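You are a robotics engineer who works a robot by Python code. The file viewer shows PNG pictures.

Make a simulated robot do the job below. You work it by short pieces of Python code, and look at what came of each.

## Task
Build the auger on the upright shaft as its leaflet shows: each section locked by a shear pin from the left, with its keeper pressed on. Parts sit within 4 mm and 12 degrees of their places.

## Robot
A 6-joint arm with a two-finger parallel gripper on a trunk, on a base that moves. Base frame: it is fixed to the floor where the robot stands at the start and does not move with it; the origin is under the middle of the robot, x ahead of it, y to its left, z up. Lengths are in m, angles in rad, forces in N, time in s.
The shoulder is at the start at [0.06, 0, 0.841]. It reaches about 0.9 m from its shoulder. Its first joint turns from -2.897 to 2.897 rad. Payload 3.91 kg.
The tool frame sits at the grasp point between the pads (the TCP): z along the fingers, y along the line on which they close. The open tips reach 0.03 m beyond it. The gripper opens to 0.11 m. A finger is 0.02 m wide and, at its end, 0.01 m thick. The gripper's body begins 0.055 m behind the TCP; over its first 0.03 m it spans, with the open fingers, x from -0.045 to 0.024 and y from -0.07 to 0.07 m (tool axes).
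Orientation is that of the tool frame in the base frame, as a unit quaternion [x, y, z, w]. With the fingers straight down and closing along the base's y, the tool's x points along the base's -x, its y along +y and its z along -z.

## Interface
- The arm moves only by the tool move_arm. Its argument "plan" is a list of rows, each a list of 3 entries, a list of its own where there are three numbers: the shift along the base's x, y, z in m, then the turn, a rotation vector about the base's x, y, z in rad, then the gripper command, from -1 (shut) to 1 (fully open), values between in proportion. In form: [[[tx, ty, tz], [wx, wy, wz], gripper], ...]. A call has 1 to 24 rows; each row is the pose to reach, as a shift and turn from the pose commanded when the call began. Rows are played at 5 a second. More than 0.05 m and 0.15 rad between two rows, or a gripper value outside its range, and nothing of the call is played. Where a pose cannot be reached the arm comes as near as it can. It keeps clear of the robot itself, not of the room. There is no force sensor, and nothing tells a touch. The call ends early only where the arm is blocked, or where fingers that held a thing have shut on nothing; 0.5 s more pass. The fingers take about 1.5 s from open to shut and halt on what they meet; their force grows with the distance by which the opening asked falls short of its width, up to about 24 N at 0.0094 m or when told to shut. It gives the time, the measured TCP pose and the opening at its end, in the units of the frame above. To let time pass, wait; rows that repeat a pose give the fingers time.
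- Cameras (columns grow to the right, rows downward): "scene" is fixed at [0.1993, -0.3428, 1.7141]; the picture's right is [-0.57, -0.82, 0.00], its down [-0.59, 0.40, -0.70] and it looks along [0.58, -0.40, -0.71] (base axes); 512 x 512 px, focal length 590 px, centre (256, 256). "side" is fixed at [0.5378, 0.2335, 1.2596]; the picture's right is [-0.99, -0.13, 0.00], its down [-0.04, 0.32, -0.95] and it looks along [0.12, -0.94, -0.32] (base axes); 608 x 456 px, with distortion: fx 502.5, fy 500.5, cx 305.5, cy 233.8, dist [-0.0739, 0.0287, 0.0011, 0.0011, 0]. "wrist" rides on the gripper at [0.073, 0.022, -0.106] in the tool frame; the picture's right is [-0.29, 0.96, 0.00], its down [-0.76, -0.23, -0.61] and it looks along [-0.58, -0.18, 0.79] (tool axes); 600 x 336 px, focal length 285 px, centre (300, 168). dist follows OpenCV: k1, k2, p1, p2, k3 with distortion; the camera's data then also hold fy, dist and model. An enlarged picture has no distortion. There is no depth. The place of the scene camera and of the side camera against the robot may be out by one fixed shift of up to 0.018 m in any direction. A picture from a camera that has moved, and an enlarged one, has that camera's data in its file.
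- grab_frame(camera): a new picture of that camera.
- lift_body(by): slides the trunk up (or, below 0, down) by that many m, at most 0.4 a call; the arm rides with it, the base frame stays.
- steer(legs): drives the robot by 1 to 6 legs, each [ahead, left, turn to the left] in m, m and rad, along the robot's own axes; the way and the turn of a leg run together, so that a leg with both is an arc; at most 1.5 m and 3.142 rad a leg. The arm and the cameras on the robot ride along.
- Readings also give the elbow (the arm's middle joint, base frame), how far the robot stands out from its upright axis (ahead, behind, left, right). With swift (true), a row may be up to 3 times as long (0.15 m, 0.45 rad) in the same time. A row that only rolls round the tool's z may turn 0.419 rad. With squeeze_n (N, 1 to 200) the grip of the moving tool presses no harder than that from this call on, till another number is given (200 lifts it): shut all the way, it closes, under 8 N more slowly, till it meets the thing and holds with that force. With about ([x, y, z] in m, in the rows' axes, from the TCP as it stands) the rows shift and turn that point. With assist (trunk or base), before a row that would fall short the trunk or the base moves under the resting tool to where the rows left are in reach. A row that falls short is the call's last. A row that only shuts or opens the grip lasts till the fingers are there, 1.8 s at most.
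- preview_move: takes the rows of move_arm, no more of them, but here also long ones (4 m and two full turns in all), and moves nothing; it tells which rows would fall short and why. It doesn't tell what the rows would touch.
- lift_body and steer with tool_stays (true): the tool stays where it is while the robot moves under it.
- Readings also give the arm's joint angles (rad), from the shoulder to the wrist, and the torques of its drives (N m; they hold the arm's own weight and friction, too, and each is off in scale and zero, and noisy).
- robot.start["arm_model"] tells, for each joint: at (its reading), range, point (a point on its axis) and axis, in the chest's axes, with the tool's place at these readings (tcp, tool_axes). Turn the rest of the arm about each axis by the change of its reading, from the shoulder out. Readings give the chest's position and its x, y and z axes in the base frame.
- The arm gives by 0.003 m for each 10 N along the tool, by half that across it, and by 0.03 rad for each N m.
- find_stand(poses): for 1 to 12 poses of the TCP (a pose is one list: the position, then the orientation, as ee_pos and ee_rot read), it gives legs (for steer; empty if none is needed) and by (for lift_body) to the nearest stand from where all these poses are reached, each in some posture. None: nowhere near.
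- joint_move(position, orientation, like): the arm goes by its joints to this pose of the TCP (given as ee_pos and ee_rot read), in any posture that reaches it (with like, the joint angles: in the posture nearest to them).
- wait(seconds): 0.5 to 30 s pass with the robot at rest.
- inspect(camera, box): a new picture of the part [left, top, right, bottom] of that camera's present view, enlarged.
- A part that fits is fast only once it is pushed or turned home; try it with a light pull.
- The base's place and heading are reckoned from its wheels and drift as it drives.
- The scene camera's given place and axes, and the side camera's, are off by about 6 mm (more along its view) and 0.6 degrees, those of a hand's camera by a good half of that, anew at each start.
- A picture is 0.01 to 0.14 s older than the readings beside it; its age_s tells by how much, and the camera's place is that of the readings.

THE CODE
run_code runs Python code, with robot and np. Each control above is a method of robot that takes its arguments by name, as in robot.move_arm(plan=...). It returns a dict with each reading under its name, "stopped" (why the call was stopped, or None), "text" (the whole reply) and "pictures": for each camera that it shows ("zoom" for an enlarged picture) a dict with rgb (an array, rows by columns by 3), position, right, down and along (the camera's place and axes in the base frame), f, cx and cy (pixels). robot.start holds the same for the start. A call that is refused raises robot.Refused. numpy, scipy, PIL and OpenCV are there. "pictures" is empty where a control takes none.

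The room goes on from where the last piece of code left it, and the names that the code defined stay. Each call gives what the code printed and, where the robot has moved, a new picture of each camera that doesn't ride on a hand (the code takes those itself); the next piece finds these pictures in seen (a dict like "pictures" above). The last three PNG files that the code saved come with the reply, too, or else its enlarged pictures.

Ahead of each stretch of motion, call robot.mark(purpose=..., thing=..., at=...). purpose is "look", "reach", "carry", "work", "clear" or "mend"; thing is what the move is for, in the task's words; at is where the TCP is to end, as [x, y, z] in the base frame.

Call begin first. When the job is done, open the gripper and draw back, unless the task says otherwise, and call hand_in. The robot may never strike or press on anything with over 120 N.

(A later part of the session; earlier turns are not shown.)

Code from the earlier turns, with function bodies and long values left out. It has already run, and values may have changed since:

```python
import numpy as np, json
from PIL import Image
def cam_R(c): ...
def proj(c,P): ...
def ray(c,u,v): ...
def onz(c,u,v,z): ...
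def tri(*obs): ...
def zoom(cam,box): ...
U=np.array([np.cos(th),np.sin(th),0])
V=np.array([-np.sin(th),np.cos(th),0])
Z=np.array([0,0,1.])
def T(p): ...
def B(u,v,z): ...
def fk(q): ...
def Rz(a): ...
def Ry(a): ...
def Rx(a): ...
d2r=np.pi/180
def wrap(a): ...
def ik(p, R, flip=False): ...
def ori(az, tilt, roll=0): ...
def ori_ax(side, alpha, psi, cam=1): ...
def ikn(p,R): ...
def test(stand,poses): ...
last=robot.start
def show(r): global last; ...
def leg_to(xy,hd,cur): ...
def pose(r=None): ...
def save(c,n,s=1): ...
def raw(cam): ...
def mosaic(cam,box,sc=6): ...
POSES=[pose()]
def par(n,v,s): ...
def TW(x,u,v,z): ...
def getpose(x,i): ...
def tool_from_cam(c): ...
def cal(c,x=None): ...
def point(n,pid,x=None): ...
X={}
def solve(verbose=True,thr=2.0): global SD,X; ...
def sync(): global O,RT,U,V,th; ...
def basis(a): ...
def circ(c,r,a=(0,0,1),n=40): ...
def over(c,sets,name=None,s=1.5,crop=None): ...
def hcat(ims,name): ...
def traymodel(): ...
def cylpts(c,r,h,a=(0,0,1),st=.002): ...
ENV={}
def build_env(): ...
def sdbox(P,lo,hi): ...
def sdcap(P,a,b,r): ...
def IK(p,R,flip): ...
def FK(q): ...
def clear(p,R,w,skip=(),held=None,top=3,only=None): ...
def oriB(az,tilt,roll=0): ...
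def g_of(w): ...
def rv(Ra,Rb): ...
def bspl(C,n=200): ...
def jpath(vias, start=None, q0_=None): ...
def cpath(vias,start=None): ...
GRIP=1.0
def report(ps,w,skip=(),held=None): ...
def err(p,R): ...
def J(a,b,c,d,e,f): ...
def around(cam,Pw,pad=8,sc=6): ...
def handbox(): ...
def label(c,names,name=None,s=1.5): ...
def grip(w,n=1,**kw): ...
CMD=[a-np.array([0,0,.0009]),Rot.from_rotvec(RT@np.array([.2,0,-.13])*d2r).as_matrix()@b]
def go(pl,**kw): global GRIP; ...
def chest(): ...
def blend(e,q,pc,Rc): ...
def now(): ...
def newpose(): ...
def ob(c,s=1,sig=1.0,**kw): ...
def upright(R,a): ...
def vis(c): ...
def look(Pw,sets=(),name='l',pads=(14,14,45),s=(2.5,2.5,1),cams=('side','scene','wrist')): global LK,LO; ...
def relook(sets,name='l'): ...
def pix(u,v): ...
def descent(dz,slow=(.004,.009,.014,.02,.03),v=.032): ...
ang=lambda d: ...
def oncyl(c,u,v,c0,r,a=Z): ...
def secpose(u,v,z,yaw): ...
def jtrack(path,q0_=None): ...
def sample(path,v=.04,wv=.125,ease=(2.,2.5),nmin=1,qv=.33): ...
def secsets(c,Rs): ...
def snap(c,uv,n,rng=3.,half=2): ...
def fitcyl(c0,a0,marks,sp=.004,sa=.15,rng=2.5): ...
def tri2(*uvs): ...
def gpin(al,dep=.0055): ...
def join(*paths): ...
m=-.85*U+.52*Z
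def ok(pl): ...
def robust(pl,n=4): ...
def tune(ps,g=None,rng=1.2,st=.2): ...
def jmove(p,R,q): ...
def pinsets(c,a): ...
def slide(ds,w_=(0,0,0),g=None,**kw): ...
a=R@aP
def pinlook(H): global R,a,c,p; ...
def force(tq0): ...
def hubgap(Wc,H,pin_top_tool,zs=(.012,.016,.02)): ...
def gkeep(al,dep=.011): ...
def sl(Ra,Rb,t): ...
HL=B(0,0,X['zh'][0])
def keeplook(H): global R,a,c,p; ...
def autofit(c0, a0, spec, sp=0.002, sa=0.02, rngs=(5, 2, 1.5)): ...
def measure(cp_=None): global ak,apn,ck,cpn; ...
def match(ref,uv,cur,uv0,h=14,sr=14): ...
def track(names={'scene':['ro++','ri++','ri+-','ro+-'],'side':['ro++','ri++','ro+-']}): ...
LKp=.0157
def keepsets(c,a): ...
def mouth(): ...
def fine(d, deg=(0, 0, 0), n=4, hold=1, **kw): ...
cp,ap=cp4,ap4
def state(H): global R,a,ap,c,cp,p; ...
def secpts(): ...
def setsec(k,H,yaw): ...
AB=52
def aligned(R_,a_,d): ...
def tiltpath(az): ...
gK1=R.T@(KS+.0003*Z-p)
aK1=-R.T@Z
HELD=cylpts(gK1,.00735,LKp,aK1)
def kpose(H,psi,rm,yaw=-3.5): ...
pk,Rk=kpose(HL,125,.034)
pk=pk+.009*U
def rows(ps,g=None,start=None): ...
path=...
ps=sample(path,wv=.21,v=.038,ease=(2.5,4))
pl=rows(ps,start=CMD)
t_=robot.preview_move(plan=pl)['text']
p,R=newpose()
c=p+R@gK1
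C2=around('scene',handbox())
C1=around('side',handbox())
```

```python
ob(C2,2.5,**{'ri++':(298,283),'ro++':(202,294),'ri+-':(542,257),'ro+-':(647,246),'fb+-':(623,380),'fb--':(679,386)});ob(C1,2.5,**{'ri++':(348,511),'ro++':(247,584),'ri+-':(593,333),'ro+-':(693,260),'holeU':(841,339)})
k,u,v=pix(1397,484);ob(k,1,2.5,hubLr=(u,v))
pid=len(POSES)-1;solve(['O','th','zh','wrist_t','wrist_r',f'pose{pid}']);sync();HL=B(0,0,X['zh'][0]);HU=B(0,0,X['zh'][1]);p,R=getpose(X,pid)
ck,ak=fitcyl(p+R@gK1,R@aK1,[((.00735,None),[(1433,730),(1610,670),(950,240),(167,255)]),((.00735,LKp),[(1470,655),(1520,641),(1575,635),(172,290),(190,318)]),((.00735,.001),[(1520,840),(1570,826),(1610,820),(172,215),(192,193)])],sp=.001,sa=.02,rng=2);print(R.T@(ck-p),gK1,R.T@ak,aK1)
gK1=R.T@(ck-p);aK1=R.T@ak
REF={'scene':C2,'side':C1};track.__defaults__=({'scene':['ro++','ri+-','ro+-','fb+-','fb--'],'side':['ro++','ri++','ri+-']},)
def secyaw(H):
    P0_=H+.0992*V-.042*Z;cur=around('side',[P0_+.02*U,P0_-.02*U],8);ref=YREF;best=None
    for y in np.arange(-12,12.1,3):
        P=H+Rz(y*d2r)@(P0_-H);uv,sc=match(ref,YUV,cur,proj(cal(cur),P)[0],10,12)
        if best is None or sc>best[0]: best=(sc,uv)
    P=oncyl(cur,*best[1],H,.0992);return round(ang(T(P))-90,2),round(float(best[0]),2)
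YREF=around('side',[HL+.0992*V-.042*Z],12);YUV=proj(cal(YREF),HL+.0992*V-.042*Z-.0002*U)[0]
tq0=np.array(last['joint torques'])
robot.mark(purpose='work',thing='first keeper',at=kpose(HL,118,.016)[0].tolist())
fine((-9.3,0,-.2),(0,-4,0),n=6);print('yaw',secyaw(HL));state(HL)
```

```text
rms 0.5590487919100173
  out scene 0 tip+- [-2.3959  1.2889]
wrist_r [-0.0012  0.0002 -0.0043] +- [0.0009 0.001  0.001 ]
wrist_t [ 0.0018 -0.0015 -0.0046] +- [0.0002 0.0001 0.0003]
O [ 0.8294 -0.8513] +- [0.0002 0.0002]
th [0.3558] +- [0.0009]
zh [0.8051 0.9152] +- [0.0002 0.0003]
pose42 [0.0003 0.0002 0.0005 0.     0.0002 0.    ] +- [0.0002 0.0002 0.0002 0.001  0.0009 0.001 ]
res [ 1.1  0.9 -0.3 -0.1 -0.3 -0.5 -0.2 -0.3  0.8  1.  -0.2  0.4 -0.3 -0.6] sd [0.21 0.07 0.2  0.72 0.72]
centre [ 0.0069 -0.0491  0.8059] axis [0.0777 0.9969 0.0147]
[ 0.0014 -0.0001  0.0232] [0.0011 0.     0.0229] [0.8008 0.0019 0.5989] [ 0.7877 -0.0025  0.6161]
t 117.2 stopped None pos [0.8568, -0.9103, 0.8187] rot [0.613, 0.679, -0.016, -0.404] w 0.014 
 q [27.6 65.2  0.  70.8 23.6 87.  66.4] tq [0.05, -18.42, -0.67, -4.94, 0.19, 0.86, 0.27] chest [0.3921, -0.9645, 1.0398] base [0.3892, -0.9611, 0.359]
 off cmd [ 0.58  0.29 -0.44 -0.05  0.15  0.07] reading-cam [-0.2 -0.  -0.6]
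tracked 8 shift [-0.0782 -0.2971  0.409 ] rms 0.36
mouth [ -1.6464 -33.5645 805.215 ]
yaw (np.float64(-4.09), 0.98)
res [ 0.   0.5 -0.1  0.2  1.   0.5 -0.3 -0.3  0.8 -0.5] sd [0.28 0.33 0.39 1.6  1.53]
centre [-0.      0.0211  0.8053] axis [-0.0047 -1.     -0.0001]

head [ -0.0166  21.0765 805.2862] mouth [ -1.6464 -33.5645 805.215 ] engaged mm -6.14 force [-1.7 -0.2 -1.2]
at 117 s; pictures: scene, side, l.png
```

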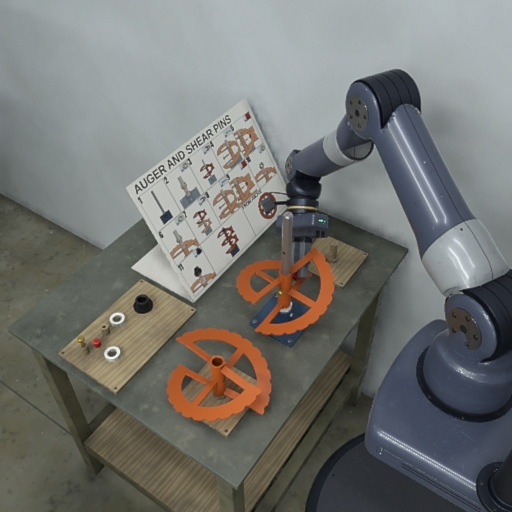

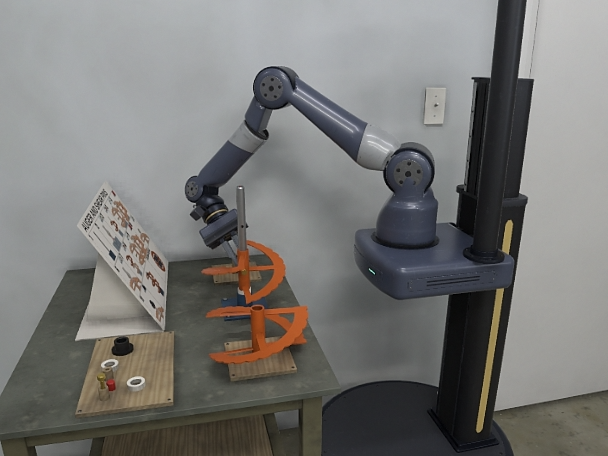

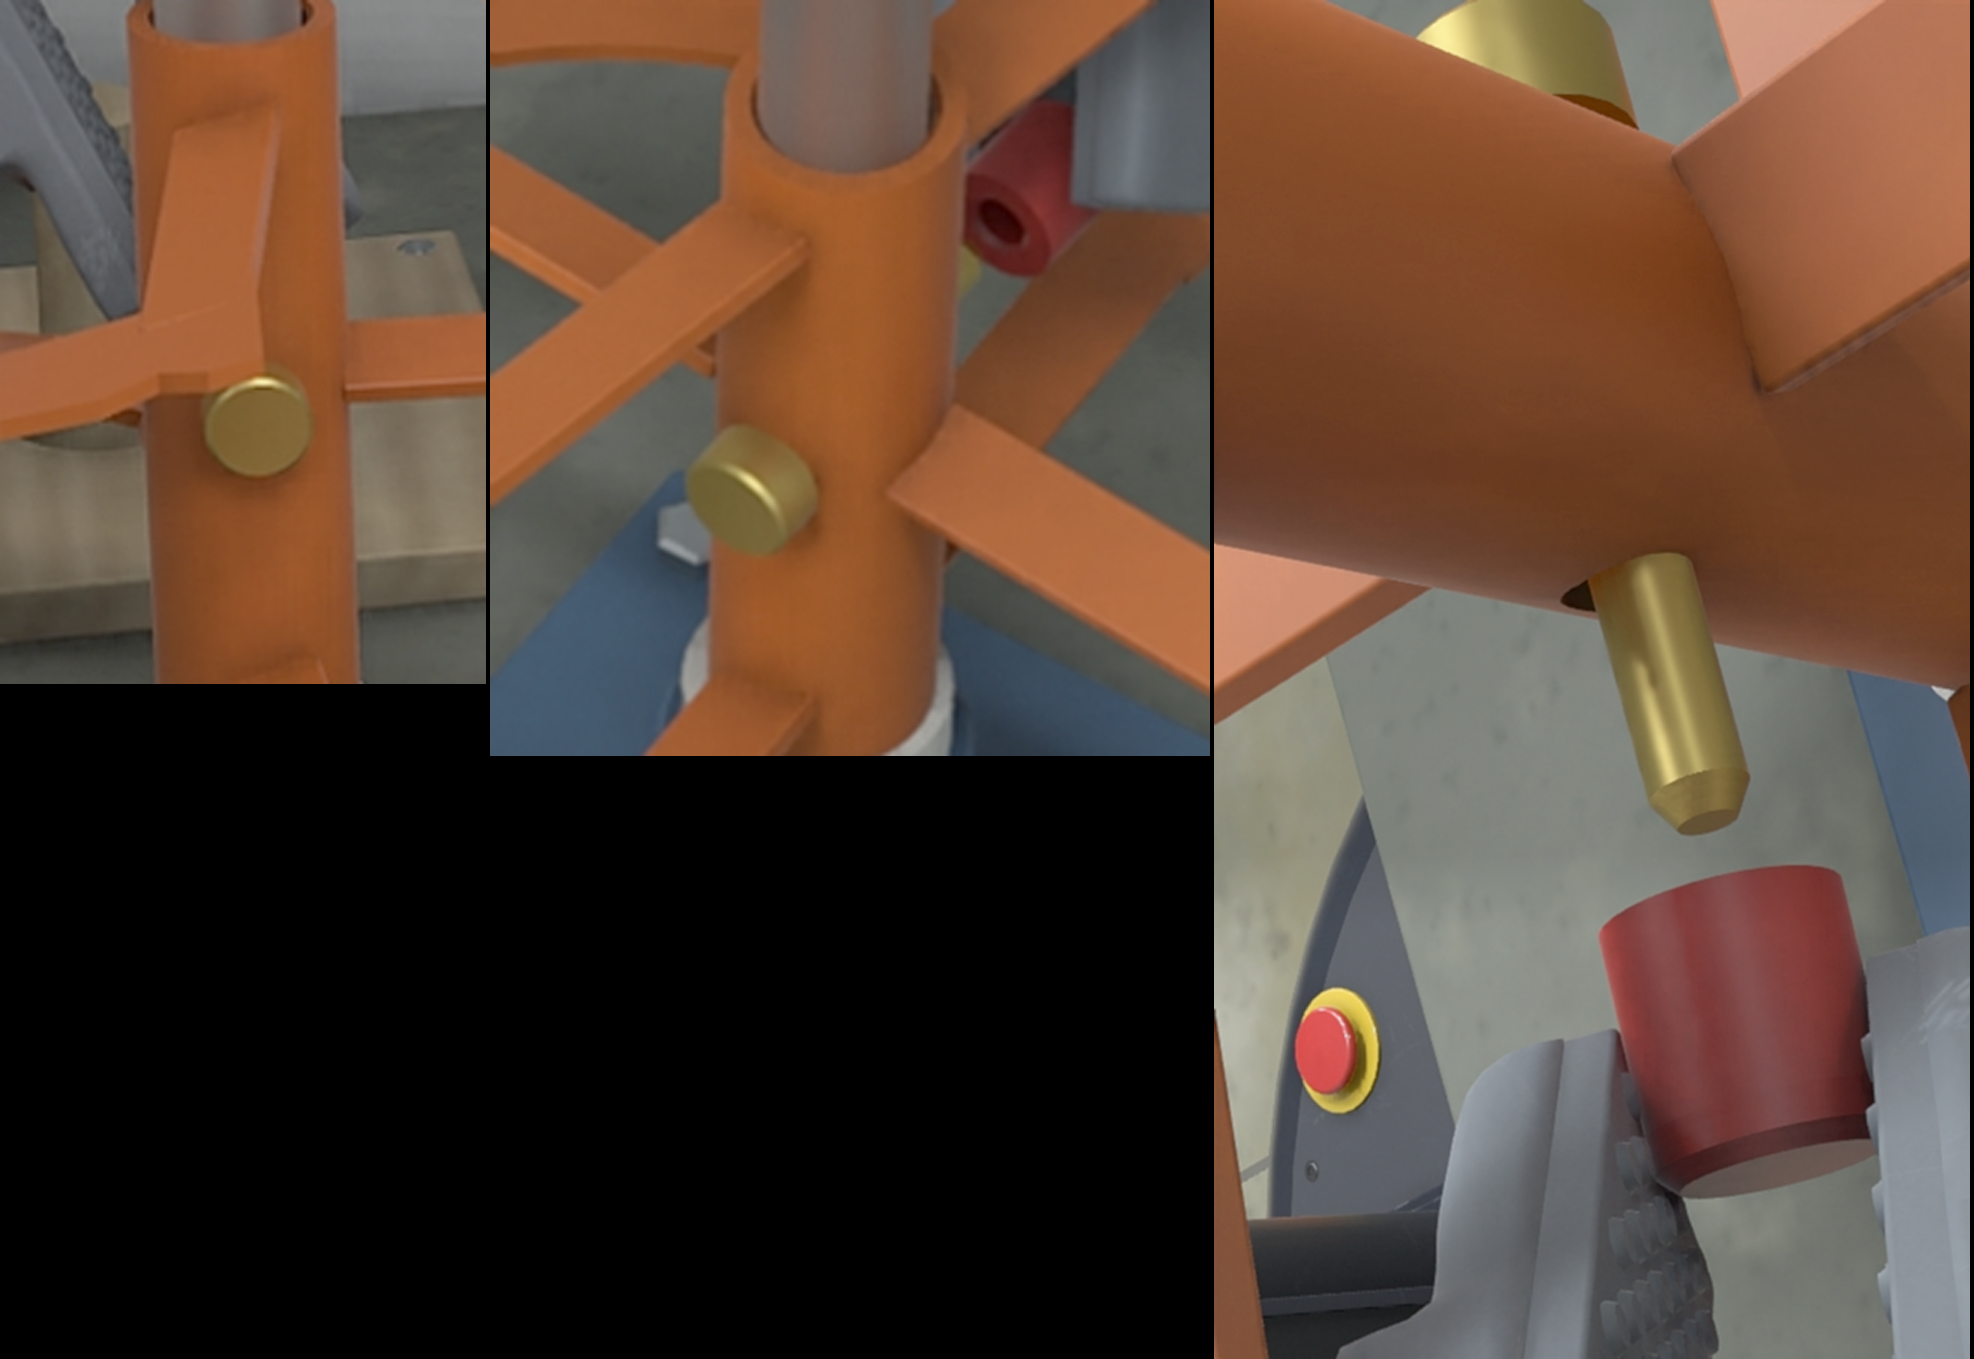

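```python
def state(H,s=(2.5,2.6,1.0)):
    global p,R,c,a,cp,ap
    p,R=POSES[-1];c=p+R@gK1;a=R@aK1
    look([c,H+.03*V],[],s=s,pads=(12,8,24))
    best=None;cc=cal(LK['scene']);im=LK['scene']['rgb'].astype(float);yel=(im[...,1]>.68*im[...,0])&(im[...,2]<.62*im[...,1])
    for yw in(0,-2,-4):
      Vy=Rz(yw*d2r)@V
      for t in np.arange(.018,.036,.0003):
        uv=proj(cc,np.vstack([circ(H+(t-h)*Vy,.0066,Vy,24) for h in(.0005,.0065)])).round().astype(int);sc=yel[np.clip(uv[:,1],0,im.shape[0]-1),np.clip(uv[:,0],0,im.shape[1]-1)].sum()
        if best is None or sc>best[0]: best=(sc,t,Vy)
    cp,ap=autofit(H+best[1]*best[2],-best[2],[('side',.007,.0006,[180,225,270,315,0]),('scene',.007,.0006,[180,225,270]),('scene',.007,.007,[100,-10])],sa=.03)
    print('head',T(cp)*1000,'mouth',T(mouth())*1000,'engaged mm',round((mouth()-cp)@V*1000+48.5,2),'force',force(tq0))
    relook([]);im=np.array(Image.open('l.png'));Image.fromarray((255*(im/255.)**.75).astype(np.uint8)).save('l.png')
fine((-.8,2.5,0),(0,-7,0),n=6);print('yaw',secyaw(HL));state(HL)
```

```text
t 118.7 stopped None pos [0.8557, -0.9086, 0.8192] rot [0.603, 0.702, 0.033, -0.378] w 0.014 
 q [28.4 62.4  0.  75.4 25.9 81.  60.3] tq [-0.08, -18.08, -0.63, -4.56, 0.32, 0.89, 0.21] chest [0.3921, -0.9646, 1.0399] base [0.3892, -0.9611, 0.359]
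 off cmd [ 1.89 -0.29 -0.45  0.06  0.07  0.13] reading-cam [ 0.7  0.  -0.9]
tracked 7 shift [-0.3709 -0.0984  0.0031] rms 2.13
mouth [ -1.4486 -31.424  804.8558]
yaw (np.float64(-8.6), 0.97)
res [-0.2  0.3 -0.2  0.5  0.2  0.5 -0.  -0.5  0.5 -0.3] sd [0.26 0.32 0.39 1.6  1.51]
centre [0.0013 0.0211 0.8052] axis [-0.0475 -0.9989 -0.0001]

head [  1.3036  21.1281 805.2229] mouth [ -1.4486 -31.424  804.8558] engaged mm -4.05 force [-2.1  0.4 -1.7]
at 119 s; pictures: scene, side, l.png
```

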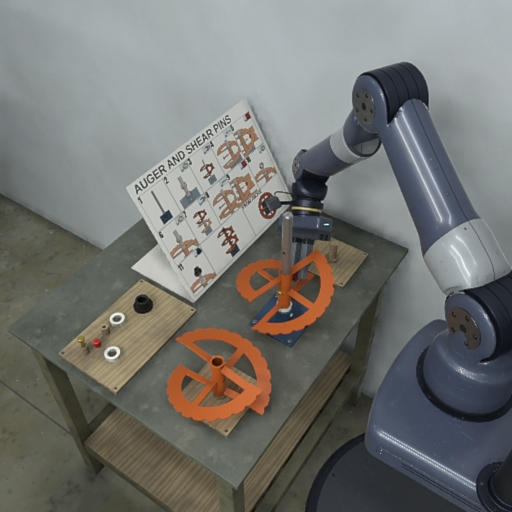

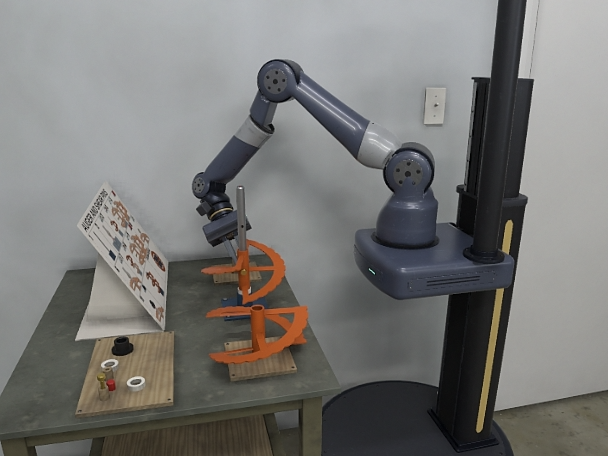

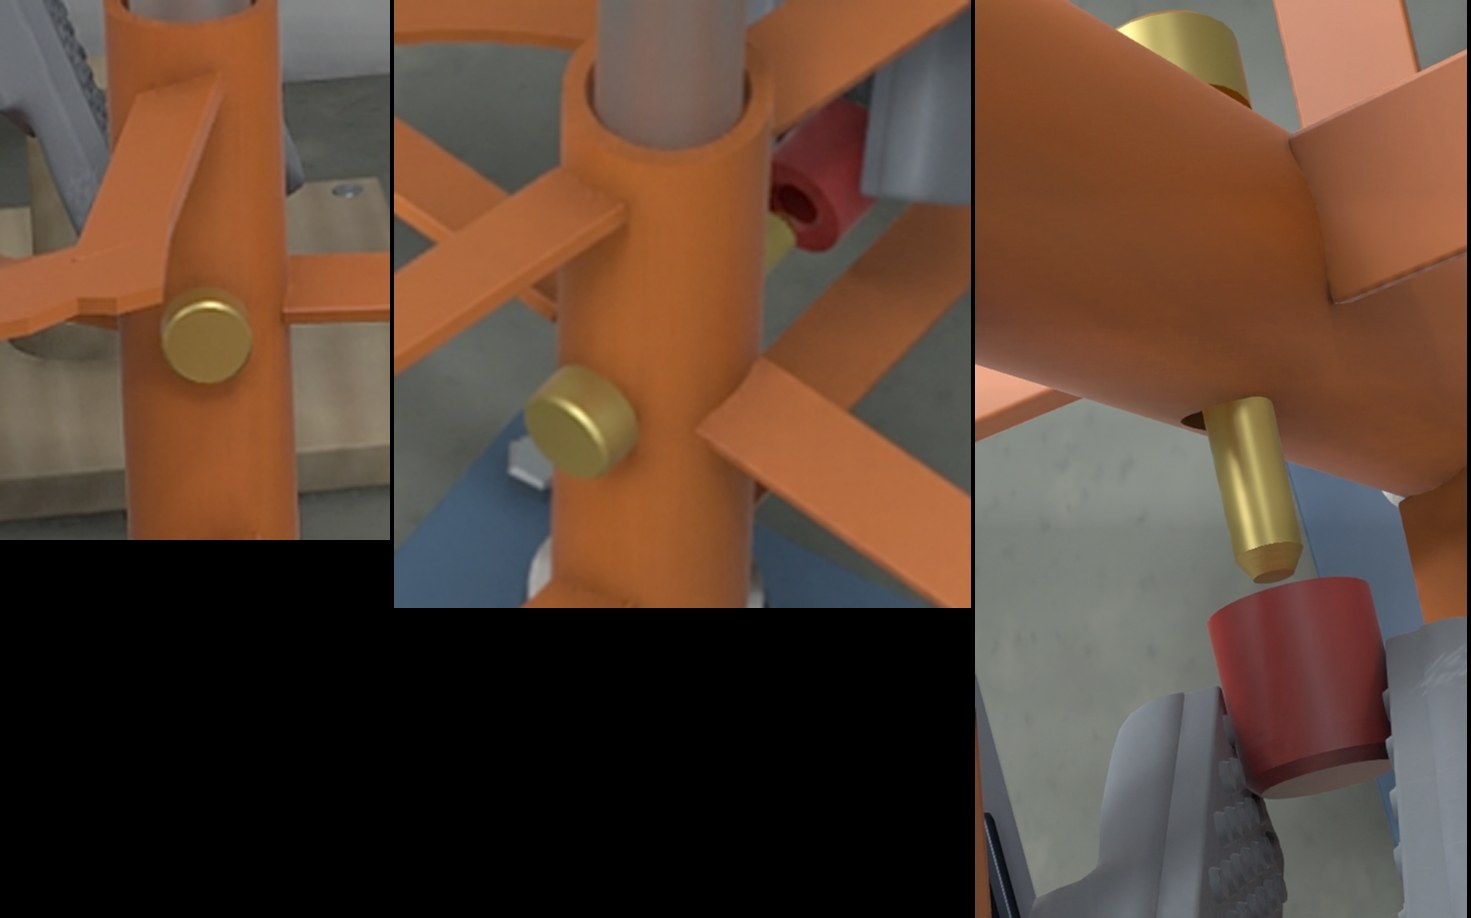

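```python
import inspect as _i
print(HL,HU)
state(HL)
```

```text
[ 0.8294 -0.8513  0.8051] [ 0.8294 -0.8513  0.9152]
res [-0.2  0.4 -0.3  0.5  0.3  0.5 -0.  -0.5  0.5 -0.3] sd [0.26 0.32 0.4  1.6  1.51]
centre [0.0013 0.0212 0.8053] axis [-0.0466 -0.9989  0.0014]

head [  1.2847  21.213  805.2858] mouth [ -1.4486 -31.424  804.8558] engaged mm -4.14 force [-2.1  0.4 -1.7]
at 119 s; pictures: l.png
```

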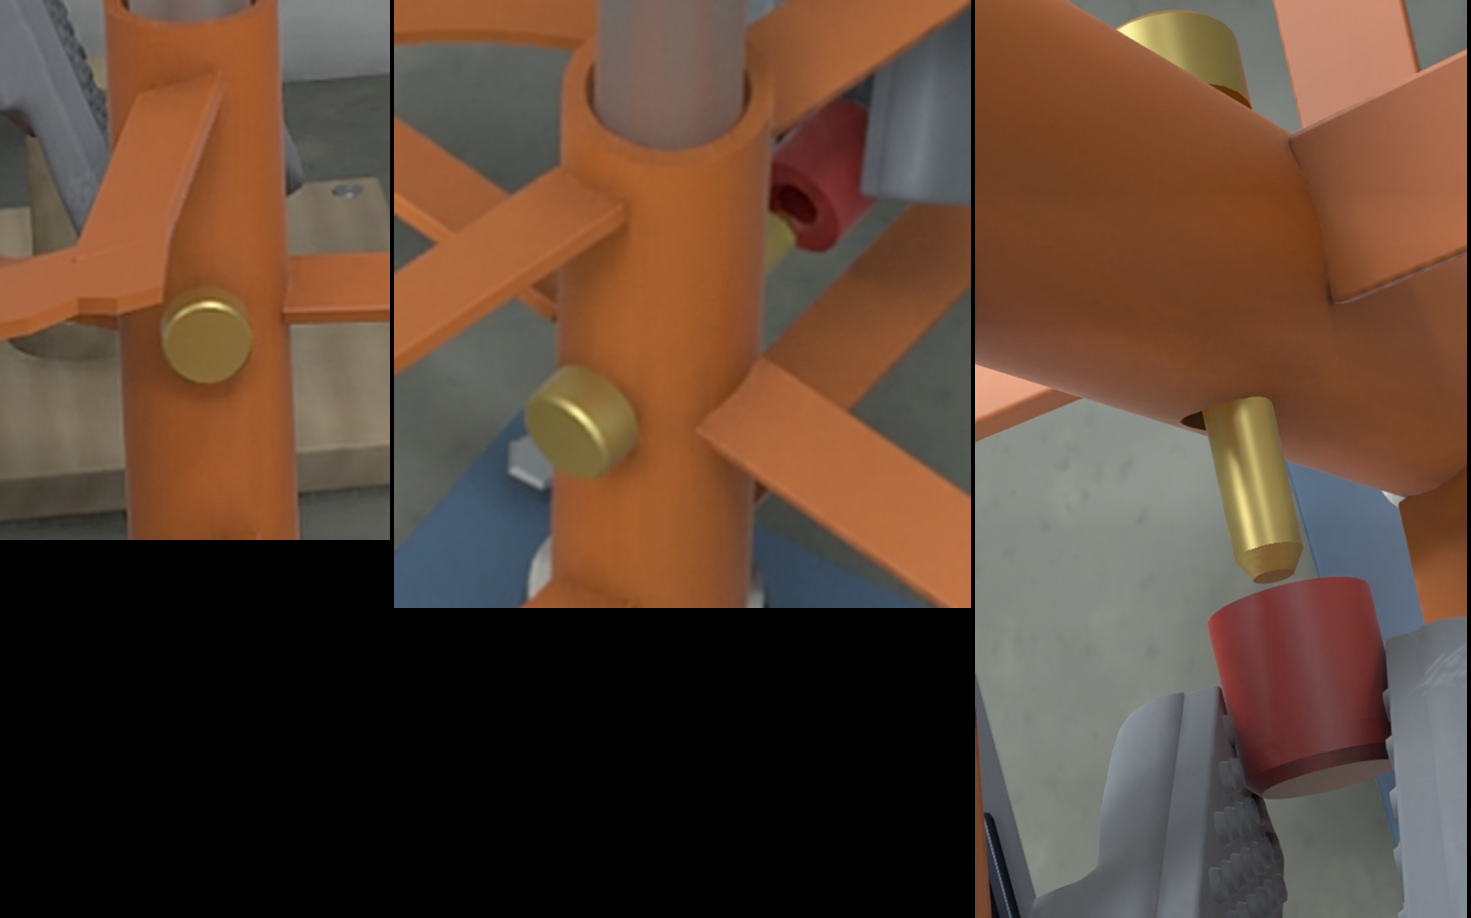

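```python
fine((-1.2,2.0,0.2),(0,-3.5,0))
state(HL);print(secyaw(HL))
```

```text
t 119.9 stopped None pos [0.8519, -0.9084, 0.8202] rot [0.599, 0.711, 0.056, -0.365] w 0.014 
 q [28.8 60.9  0.  78.1 27.1 78.  57.2] tq [0.33, -17.95, -0.66, -4.06, 0.01, 1.42, 0.26] chest [0.3923, -0.9646, 1.0398] base [0.3892, -0.9611, 0.359]
 off cmd [ 0.82 -0.51 -0.27 -0.01  0.4   0.15] reading-cam [ 0.4 -0.3 -0.5]
tracked 6 shift [-0.0945  0.2275  0.1567] rms 0.56
mouth [ -3.5345 -29.3318 805.3685]
res [-0.2  0.3 -0.5  0.8 -0.   0.3  0.  -0.2  0.5 -0.3] sd [0.26 0.32 0.4  1.58 1.5 ]
centre [0.0018 0.0213 0.8052] axis [-0.0772 -0.997   0.0032]

head [  1.7918  21.2985 805.2019] mouth [ -3.5345 -29.3318 805.3685] engaged mm -2.13 force [-4.  -0.2 -0.9]
(np.float64(-11.92), 0.96)
at 120 s; pictures: scene, side, l.png
```

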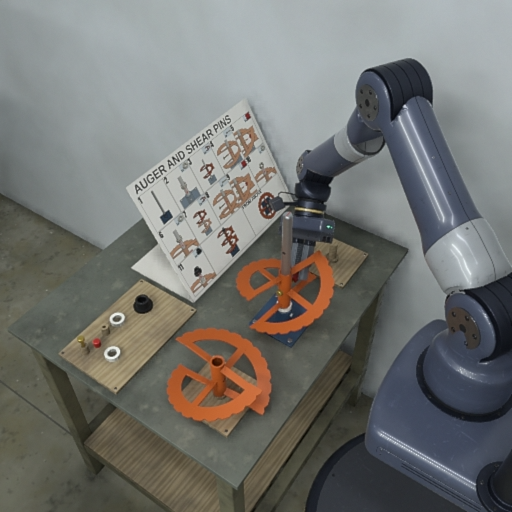

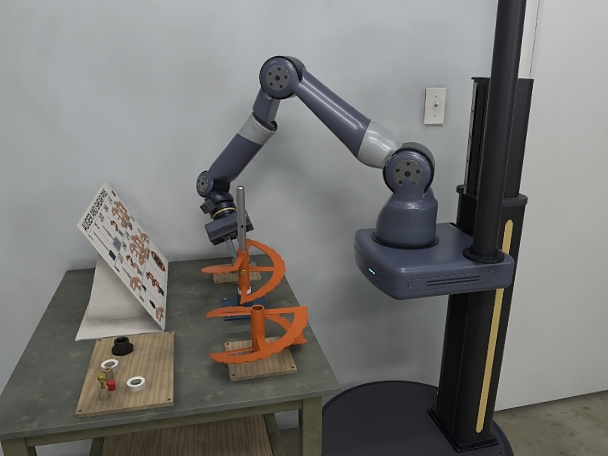

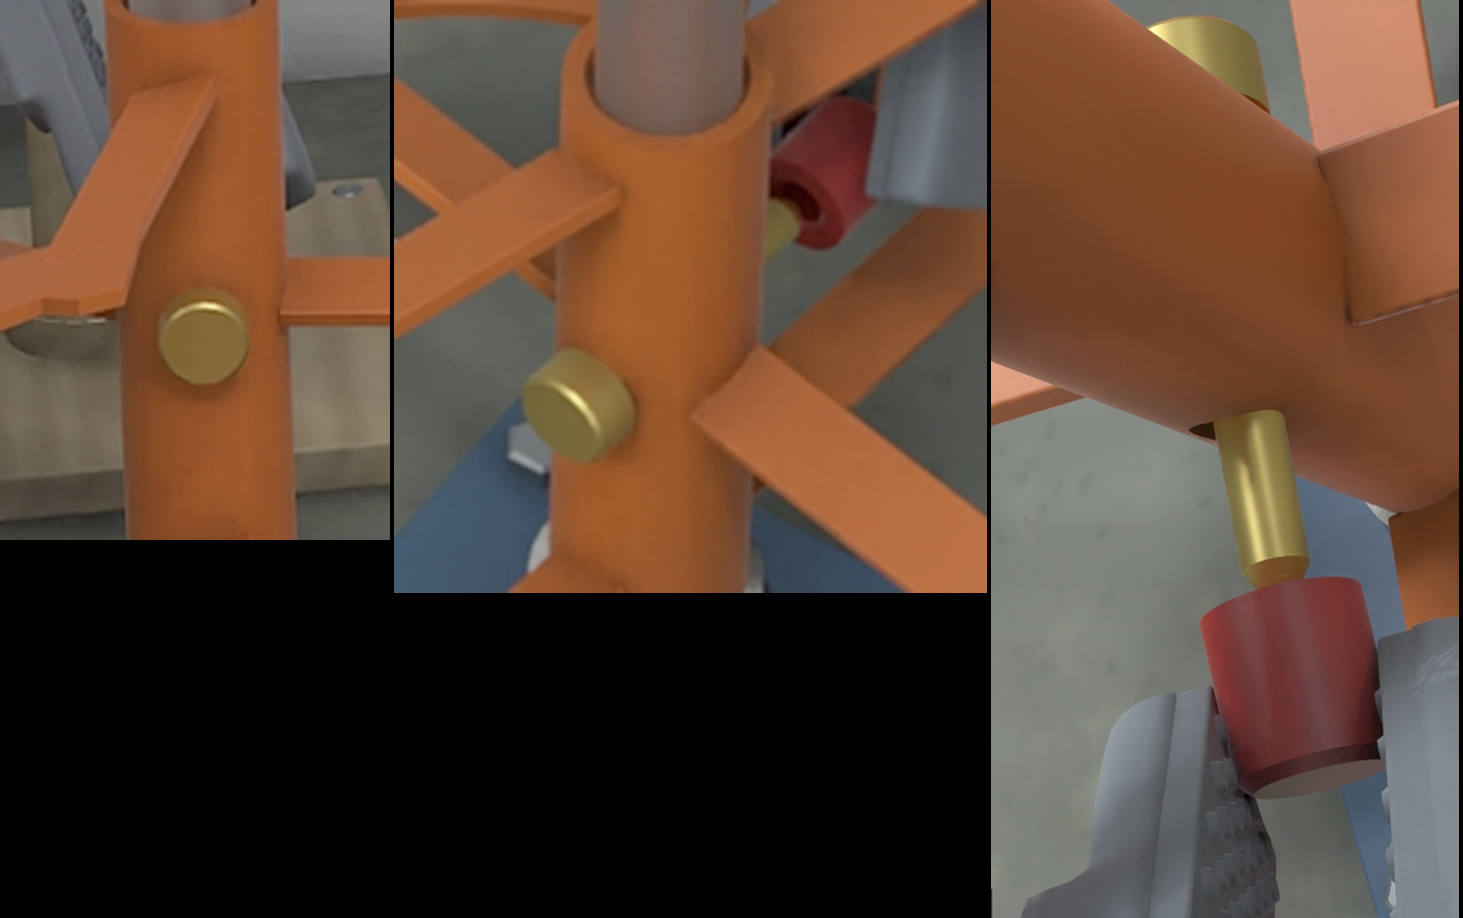

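```python
fine((0.5,1.0,0.0),(0,-3.0,0))
state(HL);print(secyaw(HL))
```

```text
t 121.0 stopped None pos [0.8522, -0.9071, 0.8212] rot [0.594, 0.72, 0.078, -0.351] w 0.014 
 q [29.1 59.8  0.  80.  28.5 75.3 54.3] tq [0.12, -17.29, -0.68, -3.37, 0.1, 1.44, 0.18] chest [0.3923, -0.9645, 1.0398] base [0.3892, -0.9611, 0.359]
 off cmd [ 1.97 -0.48 -0.23 -0.28  0.12  0.08] reading-cam [ 0.3 -0.2  0.2]
tracked 6 shift [-0.4825 -0.2025  0.1843] rms 0.66
mouth [ -2.1647 -28.7986 805.2698]
res [-0.3  0.3 -0.4  0.6  0.   0.4 -0.  -0.3  0.5 -0.2] sd [0.26 0.32 0.4  1.59 1.49]
centre [0.0019 0.0213 0.8052] axis [-0.0798 -0.9968  0.004 ]

head [  1.9355  21.3097 805.1794] mouth [ -2.1647 -28.7986 805.2698] engaged mm -1.61 force [-4.8  0.7 -2. ]
(np.float64(-12.56), 0.95)
at 121 s; pictures: scene, side, l.png
```

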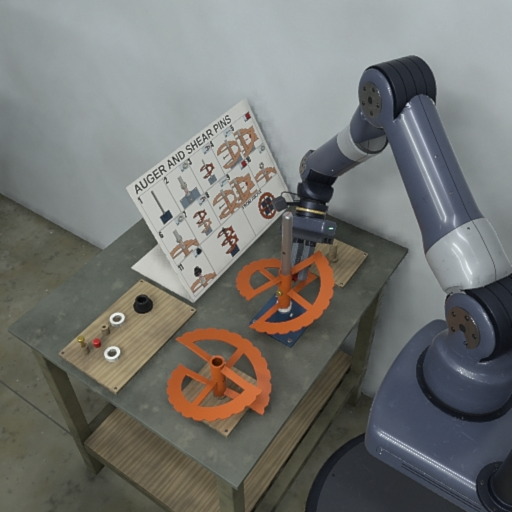

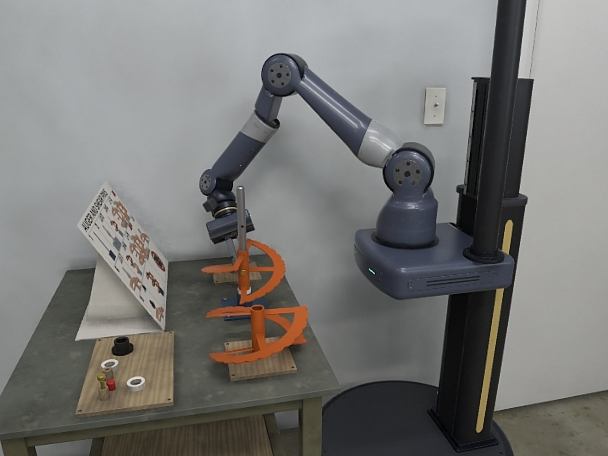

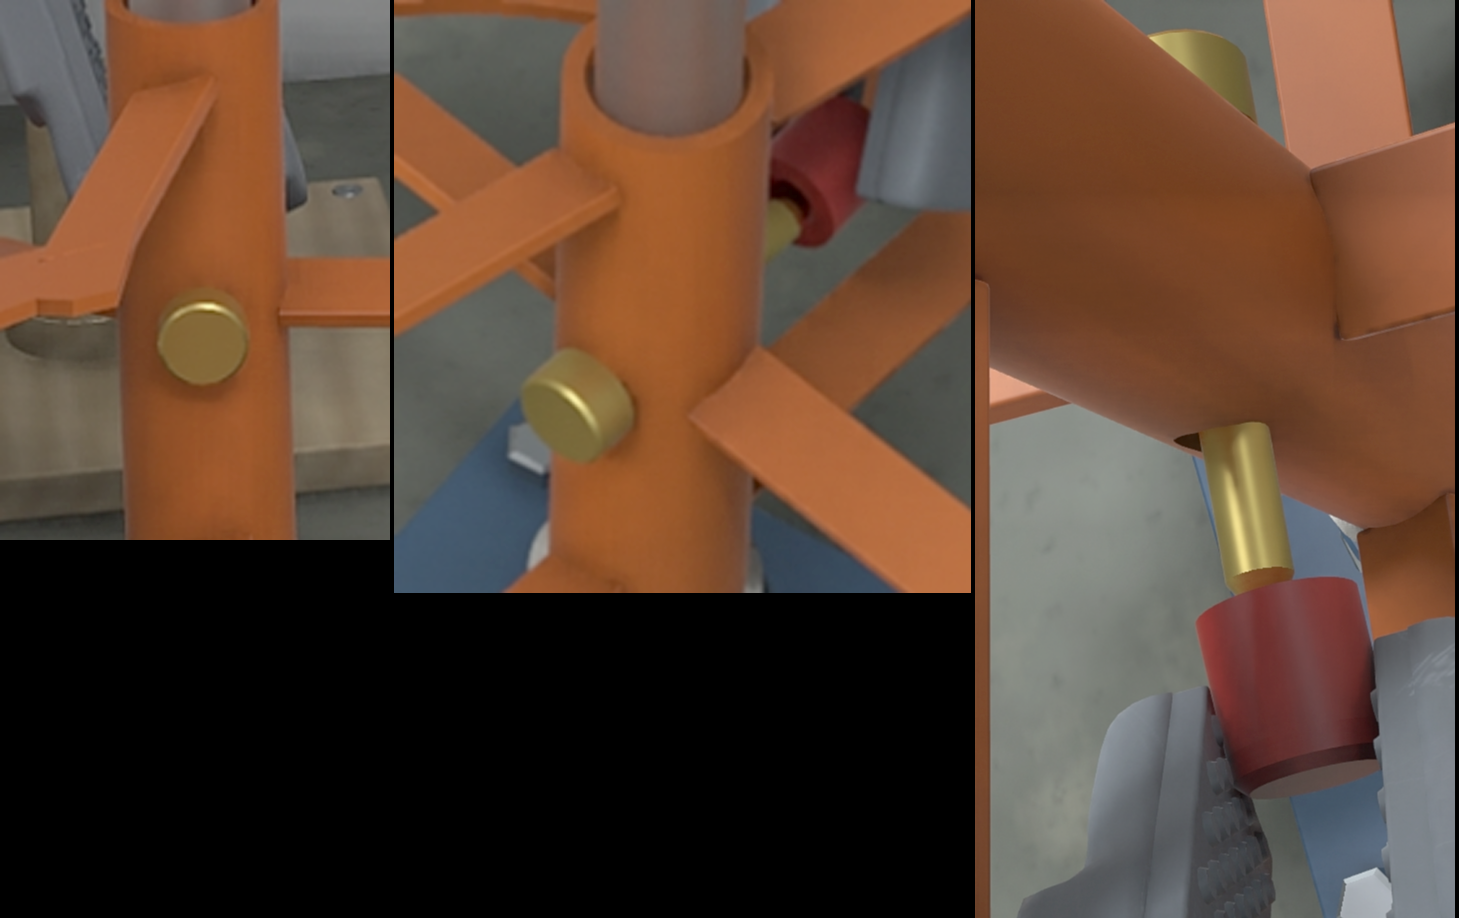

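```python
look([mouth()],[],s=(2.5,5,1.5),pads=(6,14,16))
relook([])
```

```text
at 121 s; pictures: l.png
```

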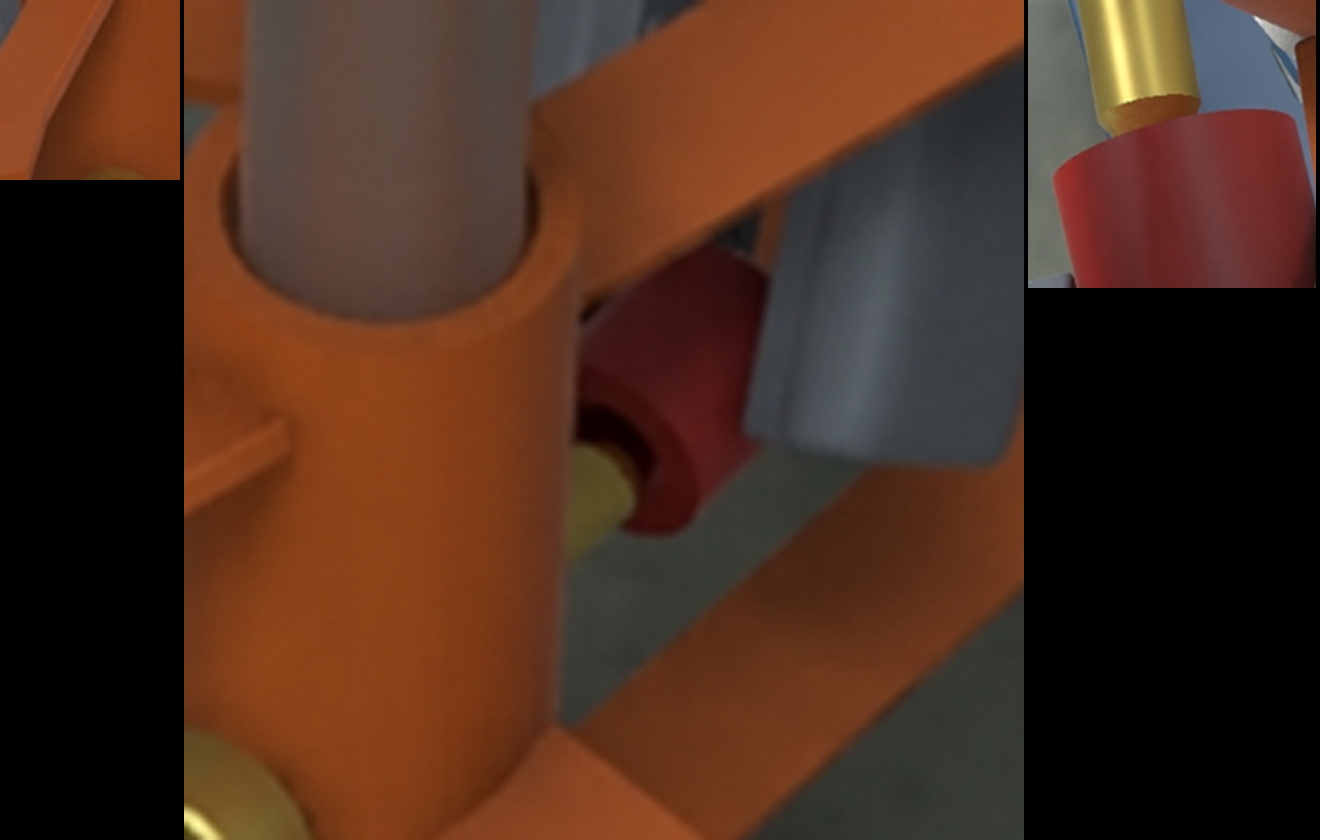

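```python
fine((-1.4,1.8,0.0),(0,1.0,0),squeeze_n=200)
state(HL,s=(2.5,3.2,1.0));print(secyaw(HL))
```

```text
t 122.1 stopped None pos [0.8502, -0.909, 0.8202] rot [0.594, 0.718, 0.073, -0.356] w 0.0135 
 q [29.1 60.   0.  79.8 28.3 76.  54.8] tq [-0.83, -17.07, -0.7, -3.0, 0.45, 2.0, 0.3] chest [0.3925, -0.9648, 1.0398] base [0.3892, -0.9612, 0.359]
 off cmd [ 1.07 -2.29 -0.17  0.1   0.    0.12] reading-cam [-0.2 -1.2 -0.8]
tracked 6 shift [0.0056 0.5507 0.4799] rms 0.56
mouth [ -3.9629 -27.9553 805.8282]
res [-0.3  0.4 -0.5  0.5  0.   0.4 -0.  -0.3  0.3 -0. ] sd [0.26 0.32 0.4  1.6  1.48]
centre [0.0022 0.0213 0.8052] axis [-0.0827 -0.9966  0.0044]

head [  2.1591  21.3067 805.2033] mouth [ -3.9629 -27.9553 805.8282] engaged mm -0.76 force [-4.8  3.2 -1.5]
(np.float64(-13.3), 0.95)
at 122 s; pictures: scene, side, l.png
```

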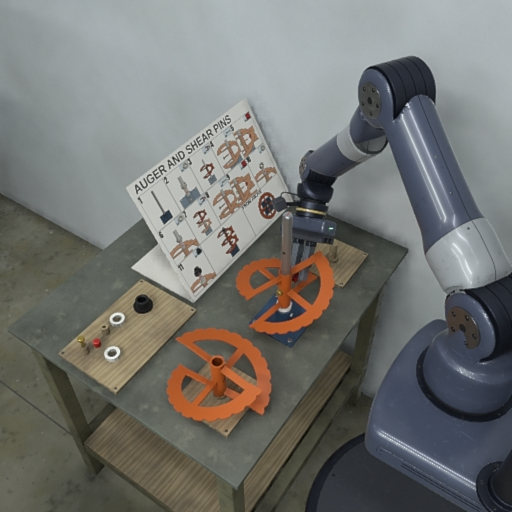

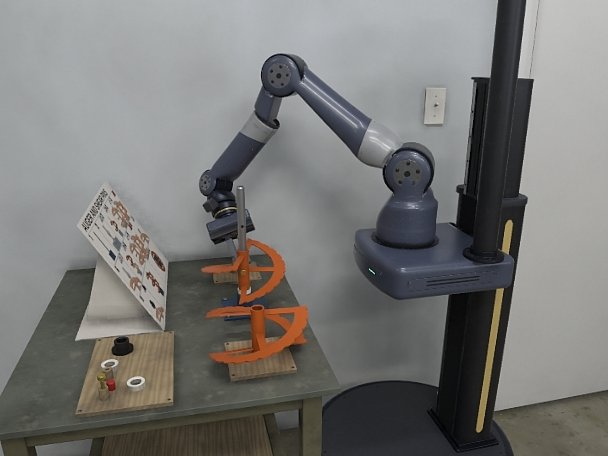

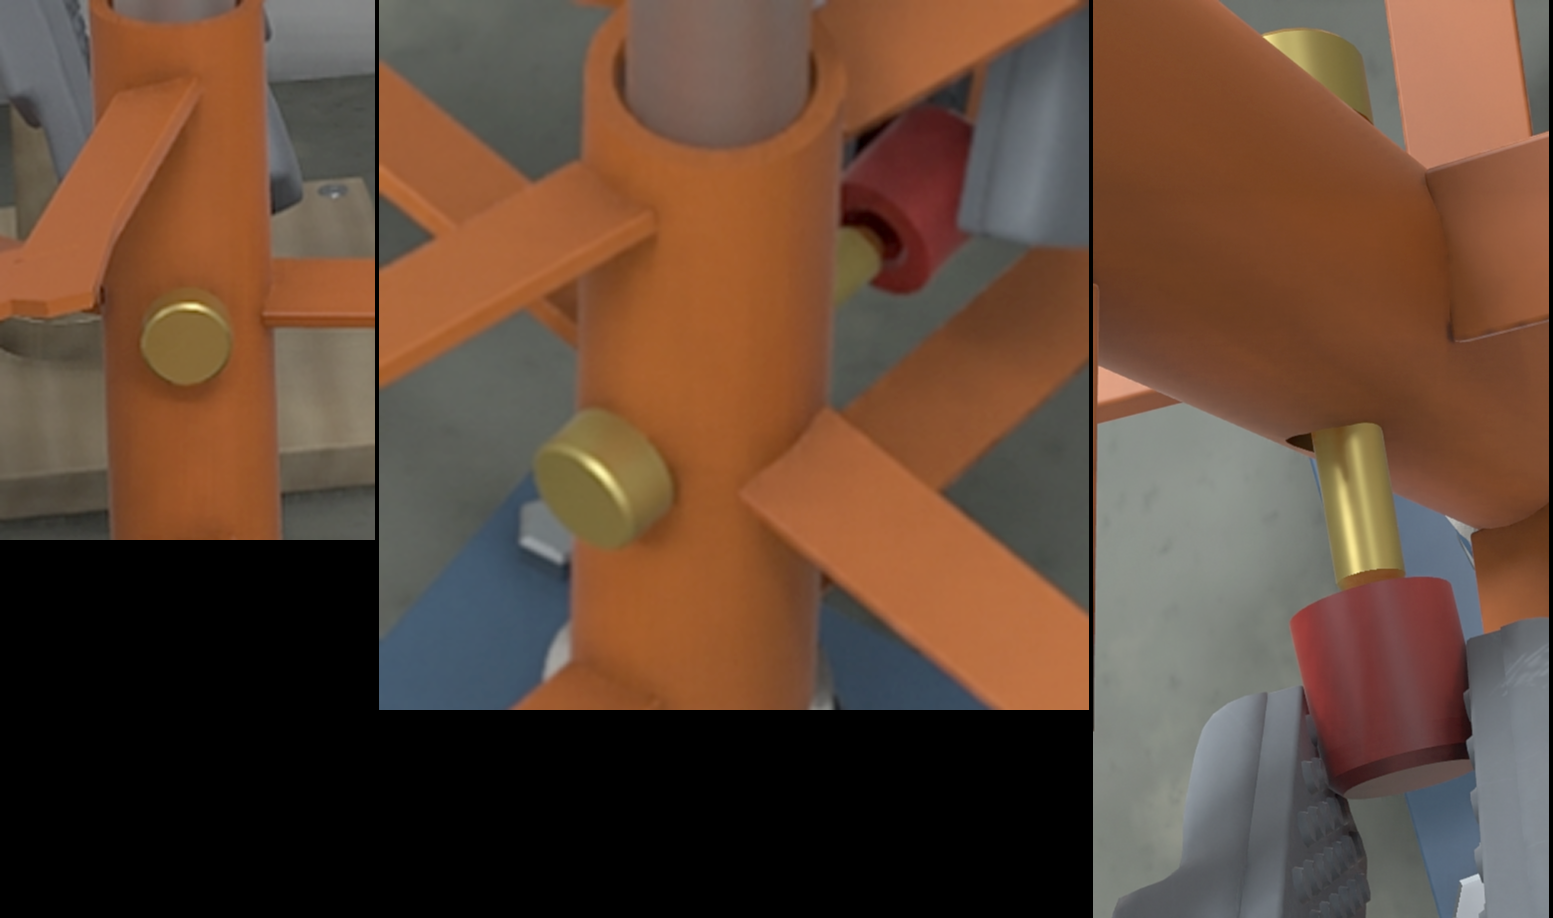

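```python
fine((0.6,6.0,-0.2),(0,0,0),n=6)
state(HL,s=(2.5,3.2,1.0));print(secyaw(HL))
```

```text
t 123.8 stopped None pos [0.8487, -0.9019, 0.82] rot [0.594, 0.717, 0.073, -0.357] w 0.0135 
 q [28.4 59.8  0.  80.4 28.7 75.5 55. ] tq [-1.76, -17.48, -0.66, -1.37, 0.69, 2.38, 0.23] chest [0.3926, -0.9648, 1.0398] base [0.3892, -0.9611, 0.359]
 off cmd [ 1.03 -1.94 -0.29  0.09  0.04  0.16] reading-cam [ 0.3 -0.4 -0.6]
tracked 6 shift [-0.2497  0.2198  0.3258] rms 0.59
mouth [ -3.6913 -21.949  805.345 ]
res [-0.2  0.2 -0.3  0.5 -0.   0.4  0.2 -0.5  0.3 -0. ] sd [0.26 0.31 0.39 1.6  1.49]
centre [0.0024 0.0212 0.8052] axis [-0.0882 -0.9961  0.0053]

head [  2.4158  21.2285 805.1814] mouth [ -3.6913 -21.949  805.345 ] engaged mm 5.32 force [-6.9  6.   0.8]
(np.float64(-14.13), 0.92)
at 124 s; pictures: scene, side, l.png
```

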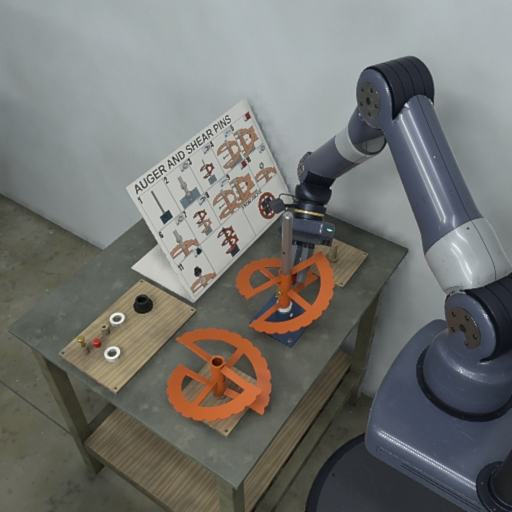

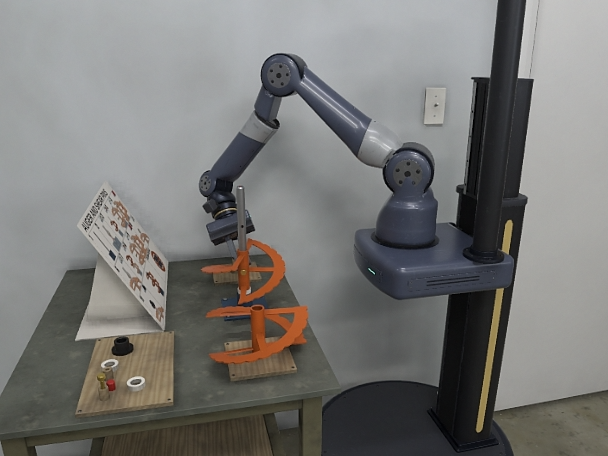

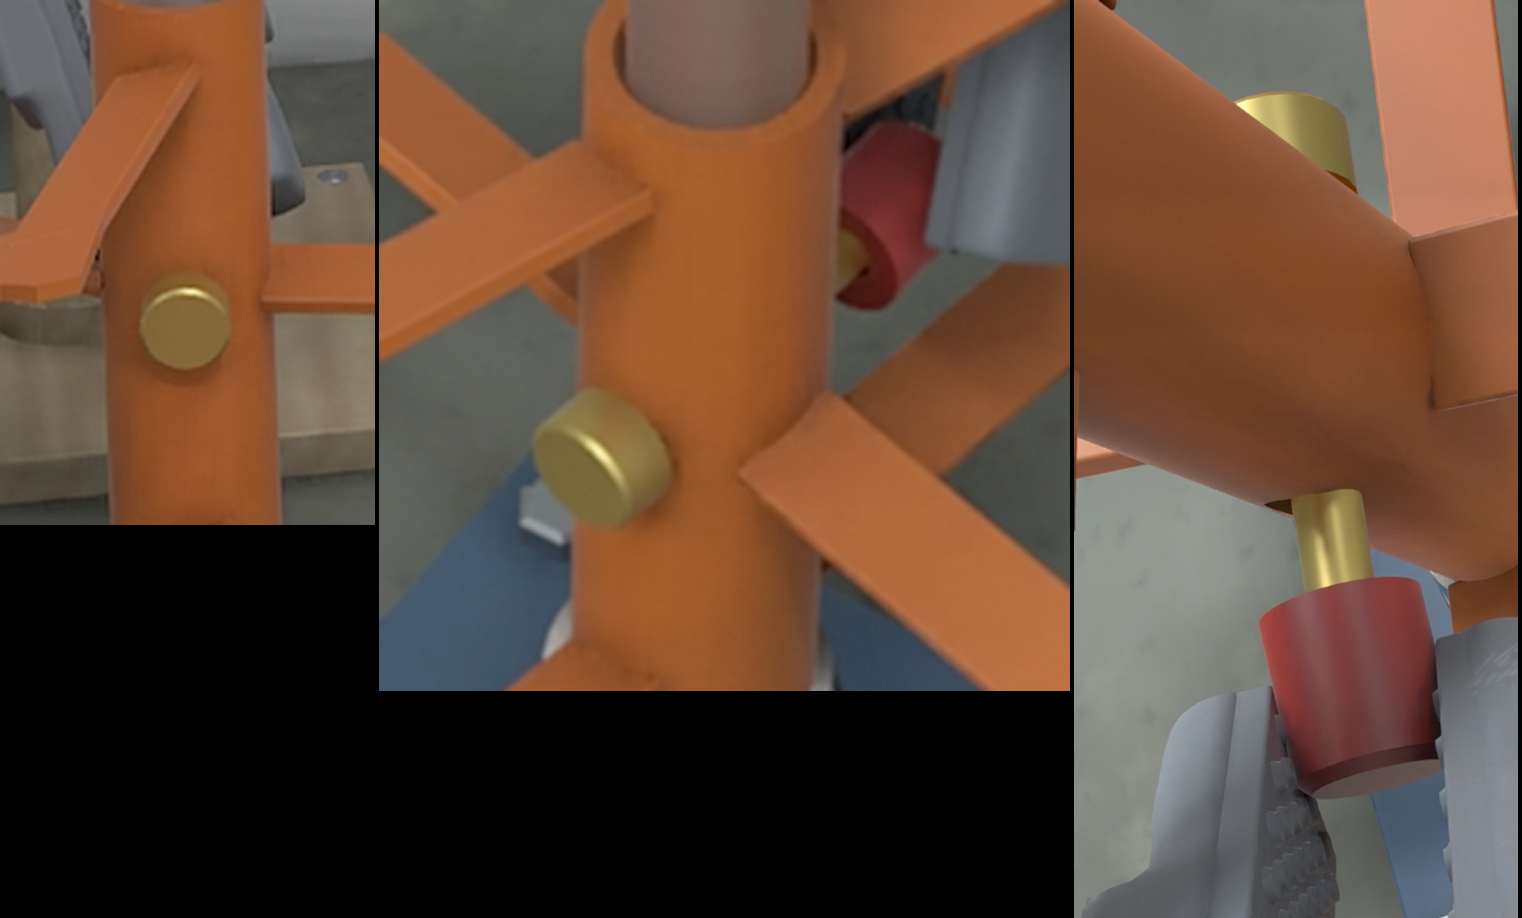

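```python
fine((0.8,8.0,-0.1),(0,1.0,0),n=7)
state(HL,s=(2.5,3.2,1.0));print(secyaw(HL))
```

```text
t 125.5 stopped None pos [0.8471, -0.896, 0.82] rot [0.595, 0.716, 0.067, -0.36] w 0.0135 
 q [27.5 60.   0.  80.3 28.9 75.7 56. ] tq [-2.78, -16.19, -0.68, -1.31, 1.38, 2.34, 0.28] chest [0.3918, -0.9643, 1.0407] base [0.3892, -0.9612, 0.359]
 off cmd [ 1.3  -3.01 -0.4   0.13 -0.2   0.24] reading-cam [-0.5 -1.3 -0.4]
tracked 6 shift [ 0.1537 -0.2059  0.4213] rms 0.44
mouth [ -2.1942 -15.4383 805.2401]
res [-0.2  0.1 -0.2  0.5 -0.   0.5  0.  -0.4  0.4 -0.1] sd [0.26 0.31 0.38 1.6  1.49]
centre [0.0024 0.0213 0.8052] axis [-0.0836 -0.9965  0.0004]

head [  2.3604  21.3051 805.2301] mouth [ -2.1942 -15.4383 805.2401] engaged mm 11.76 force [-5.5  8.7 -2.1]
(np.float64(-13.96), 0.93)
at 126 s; pictures: scene, side, l.png
```

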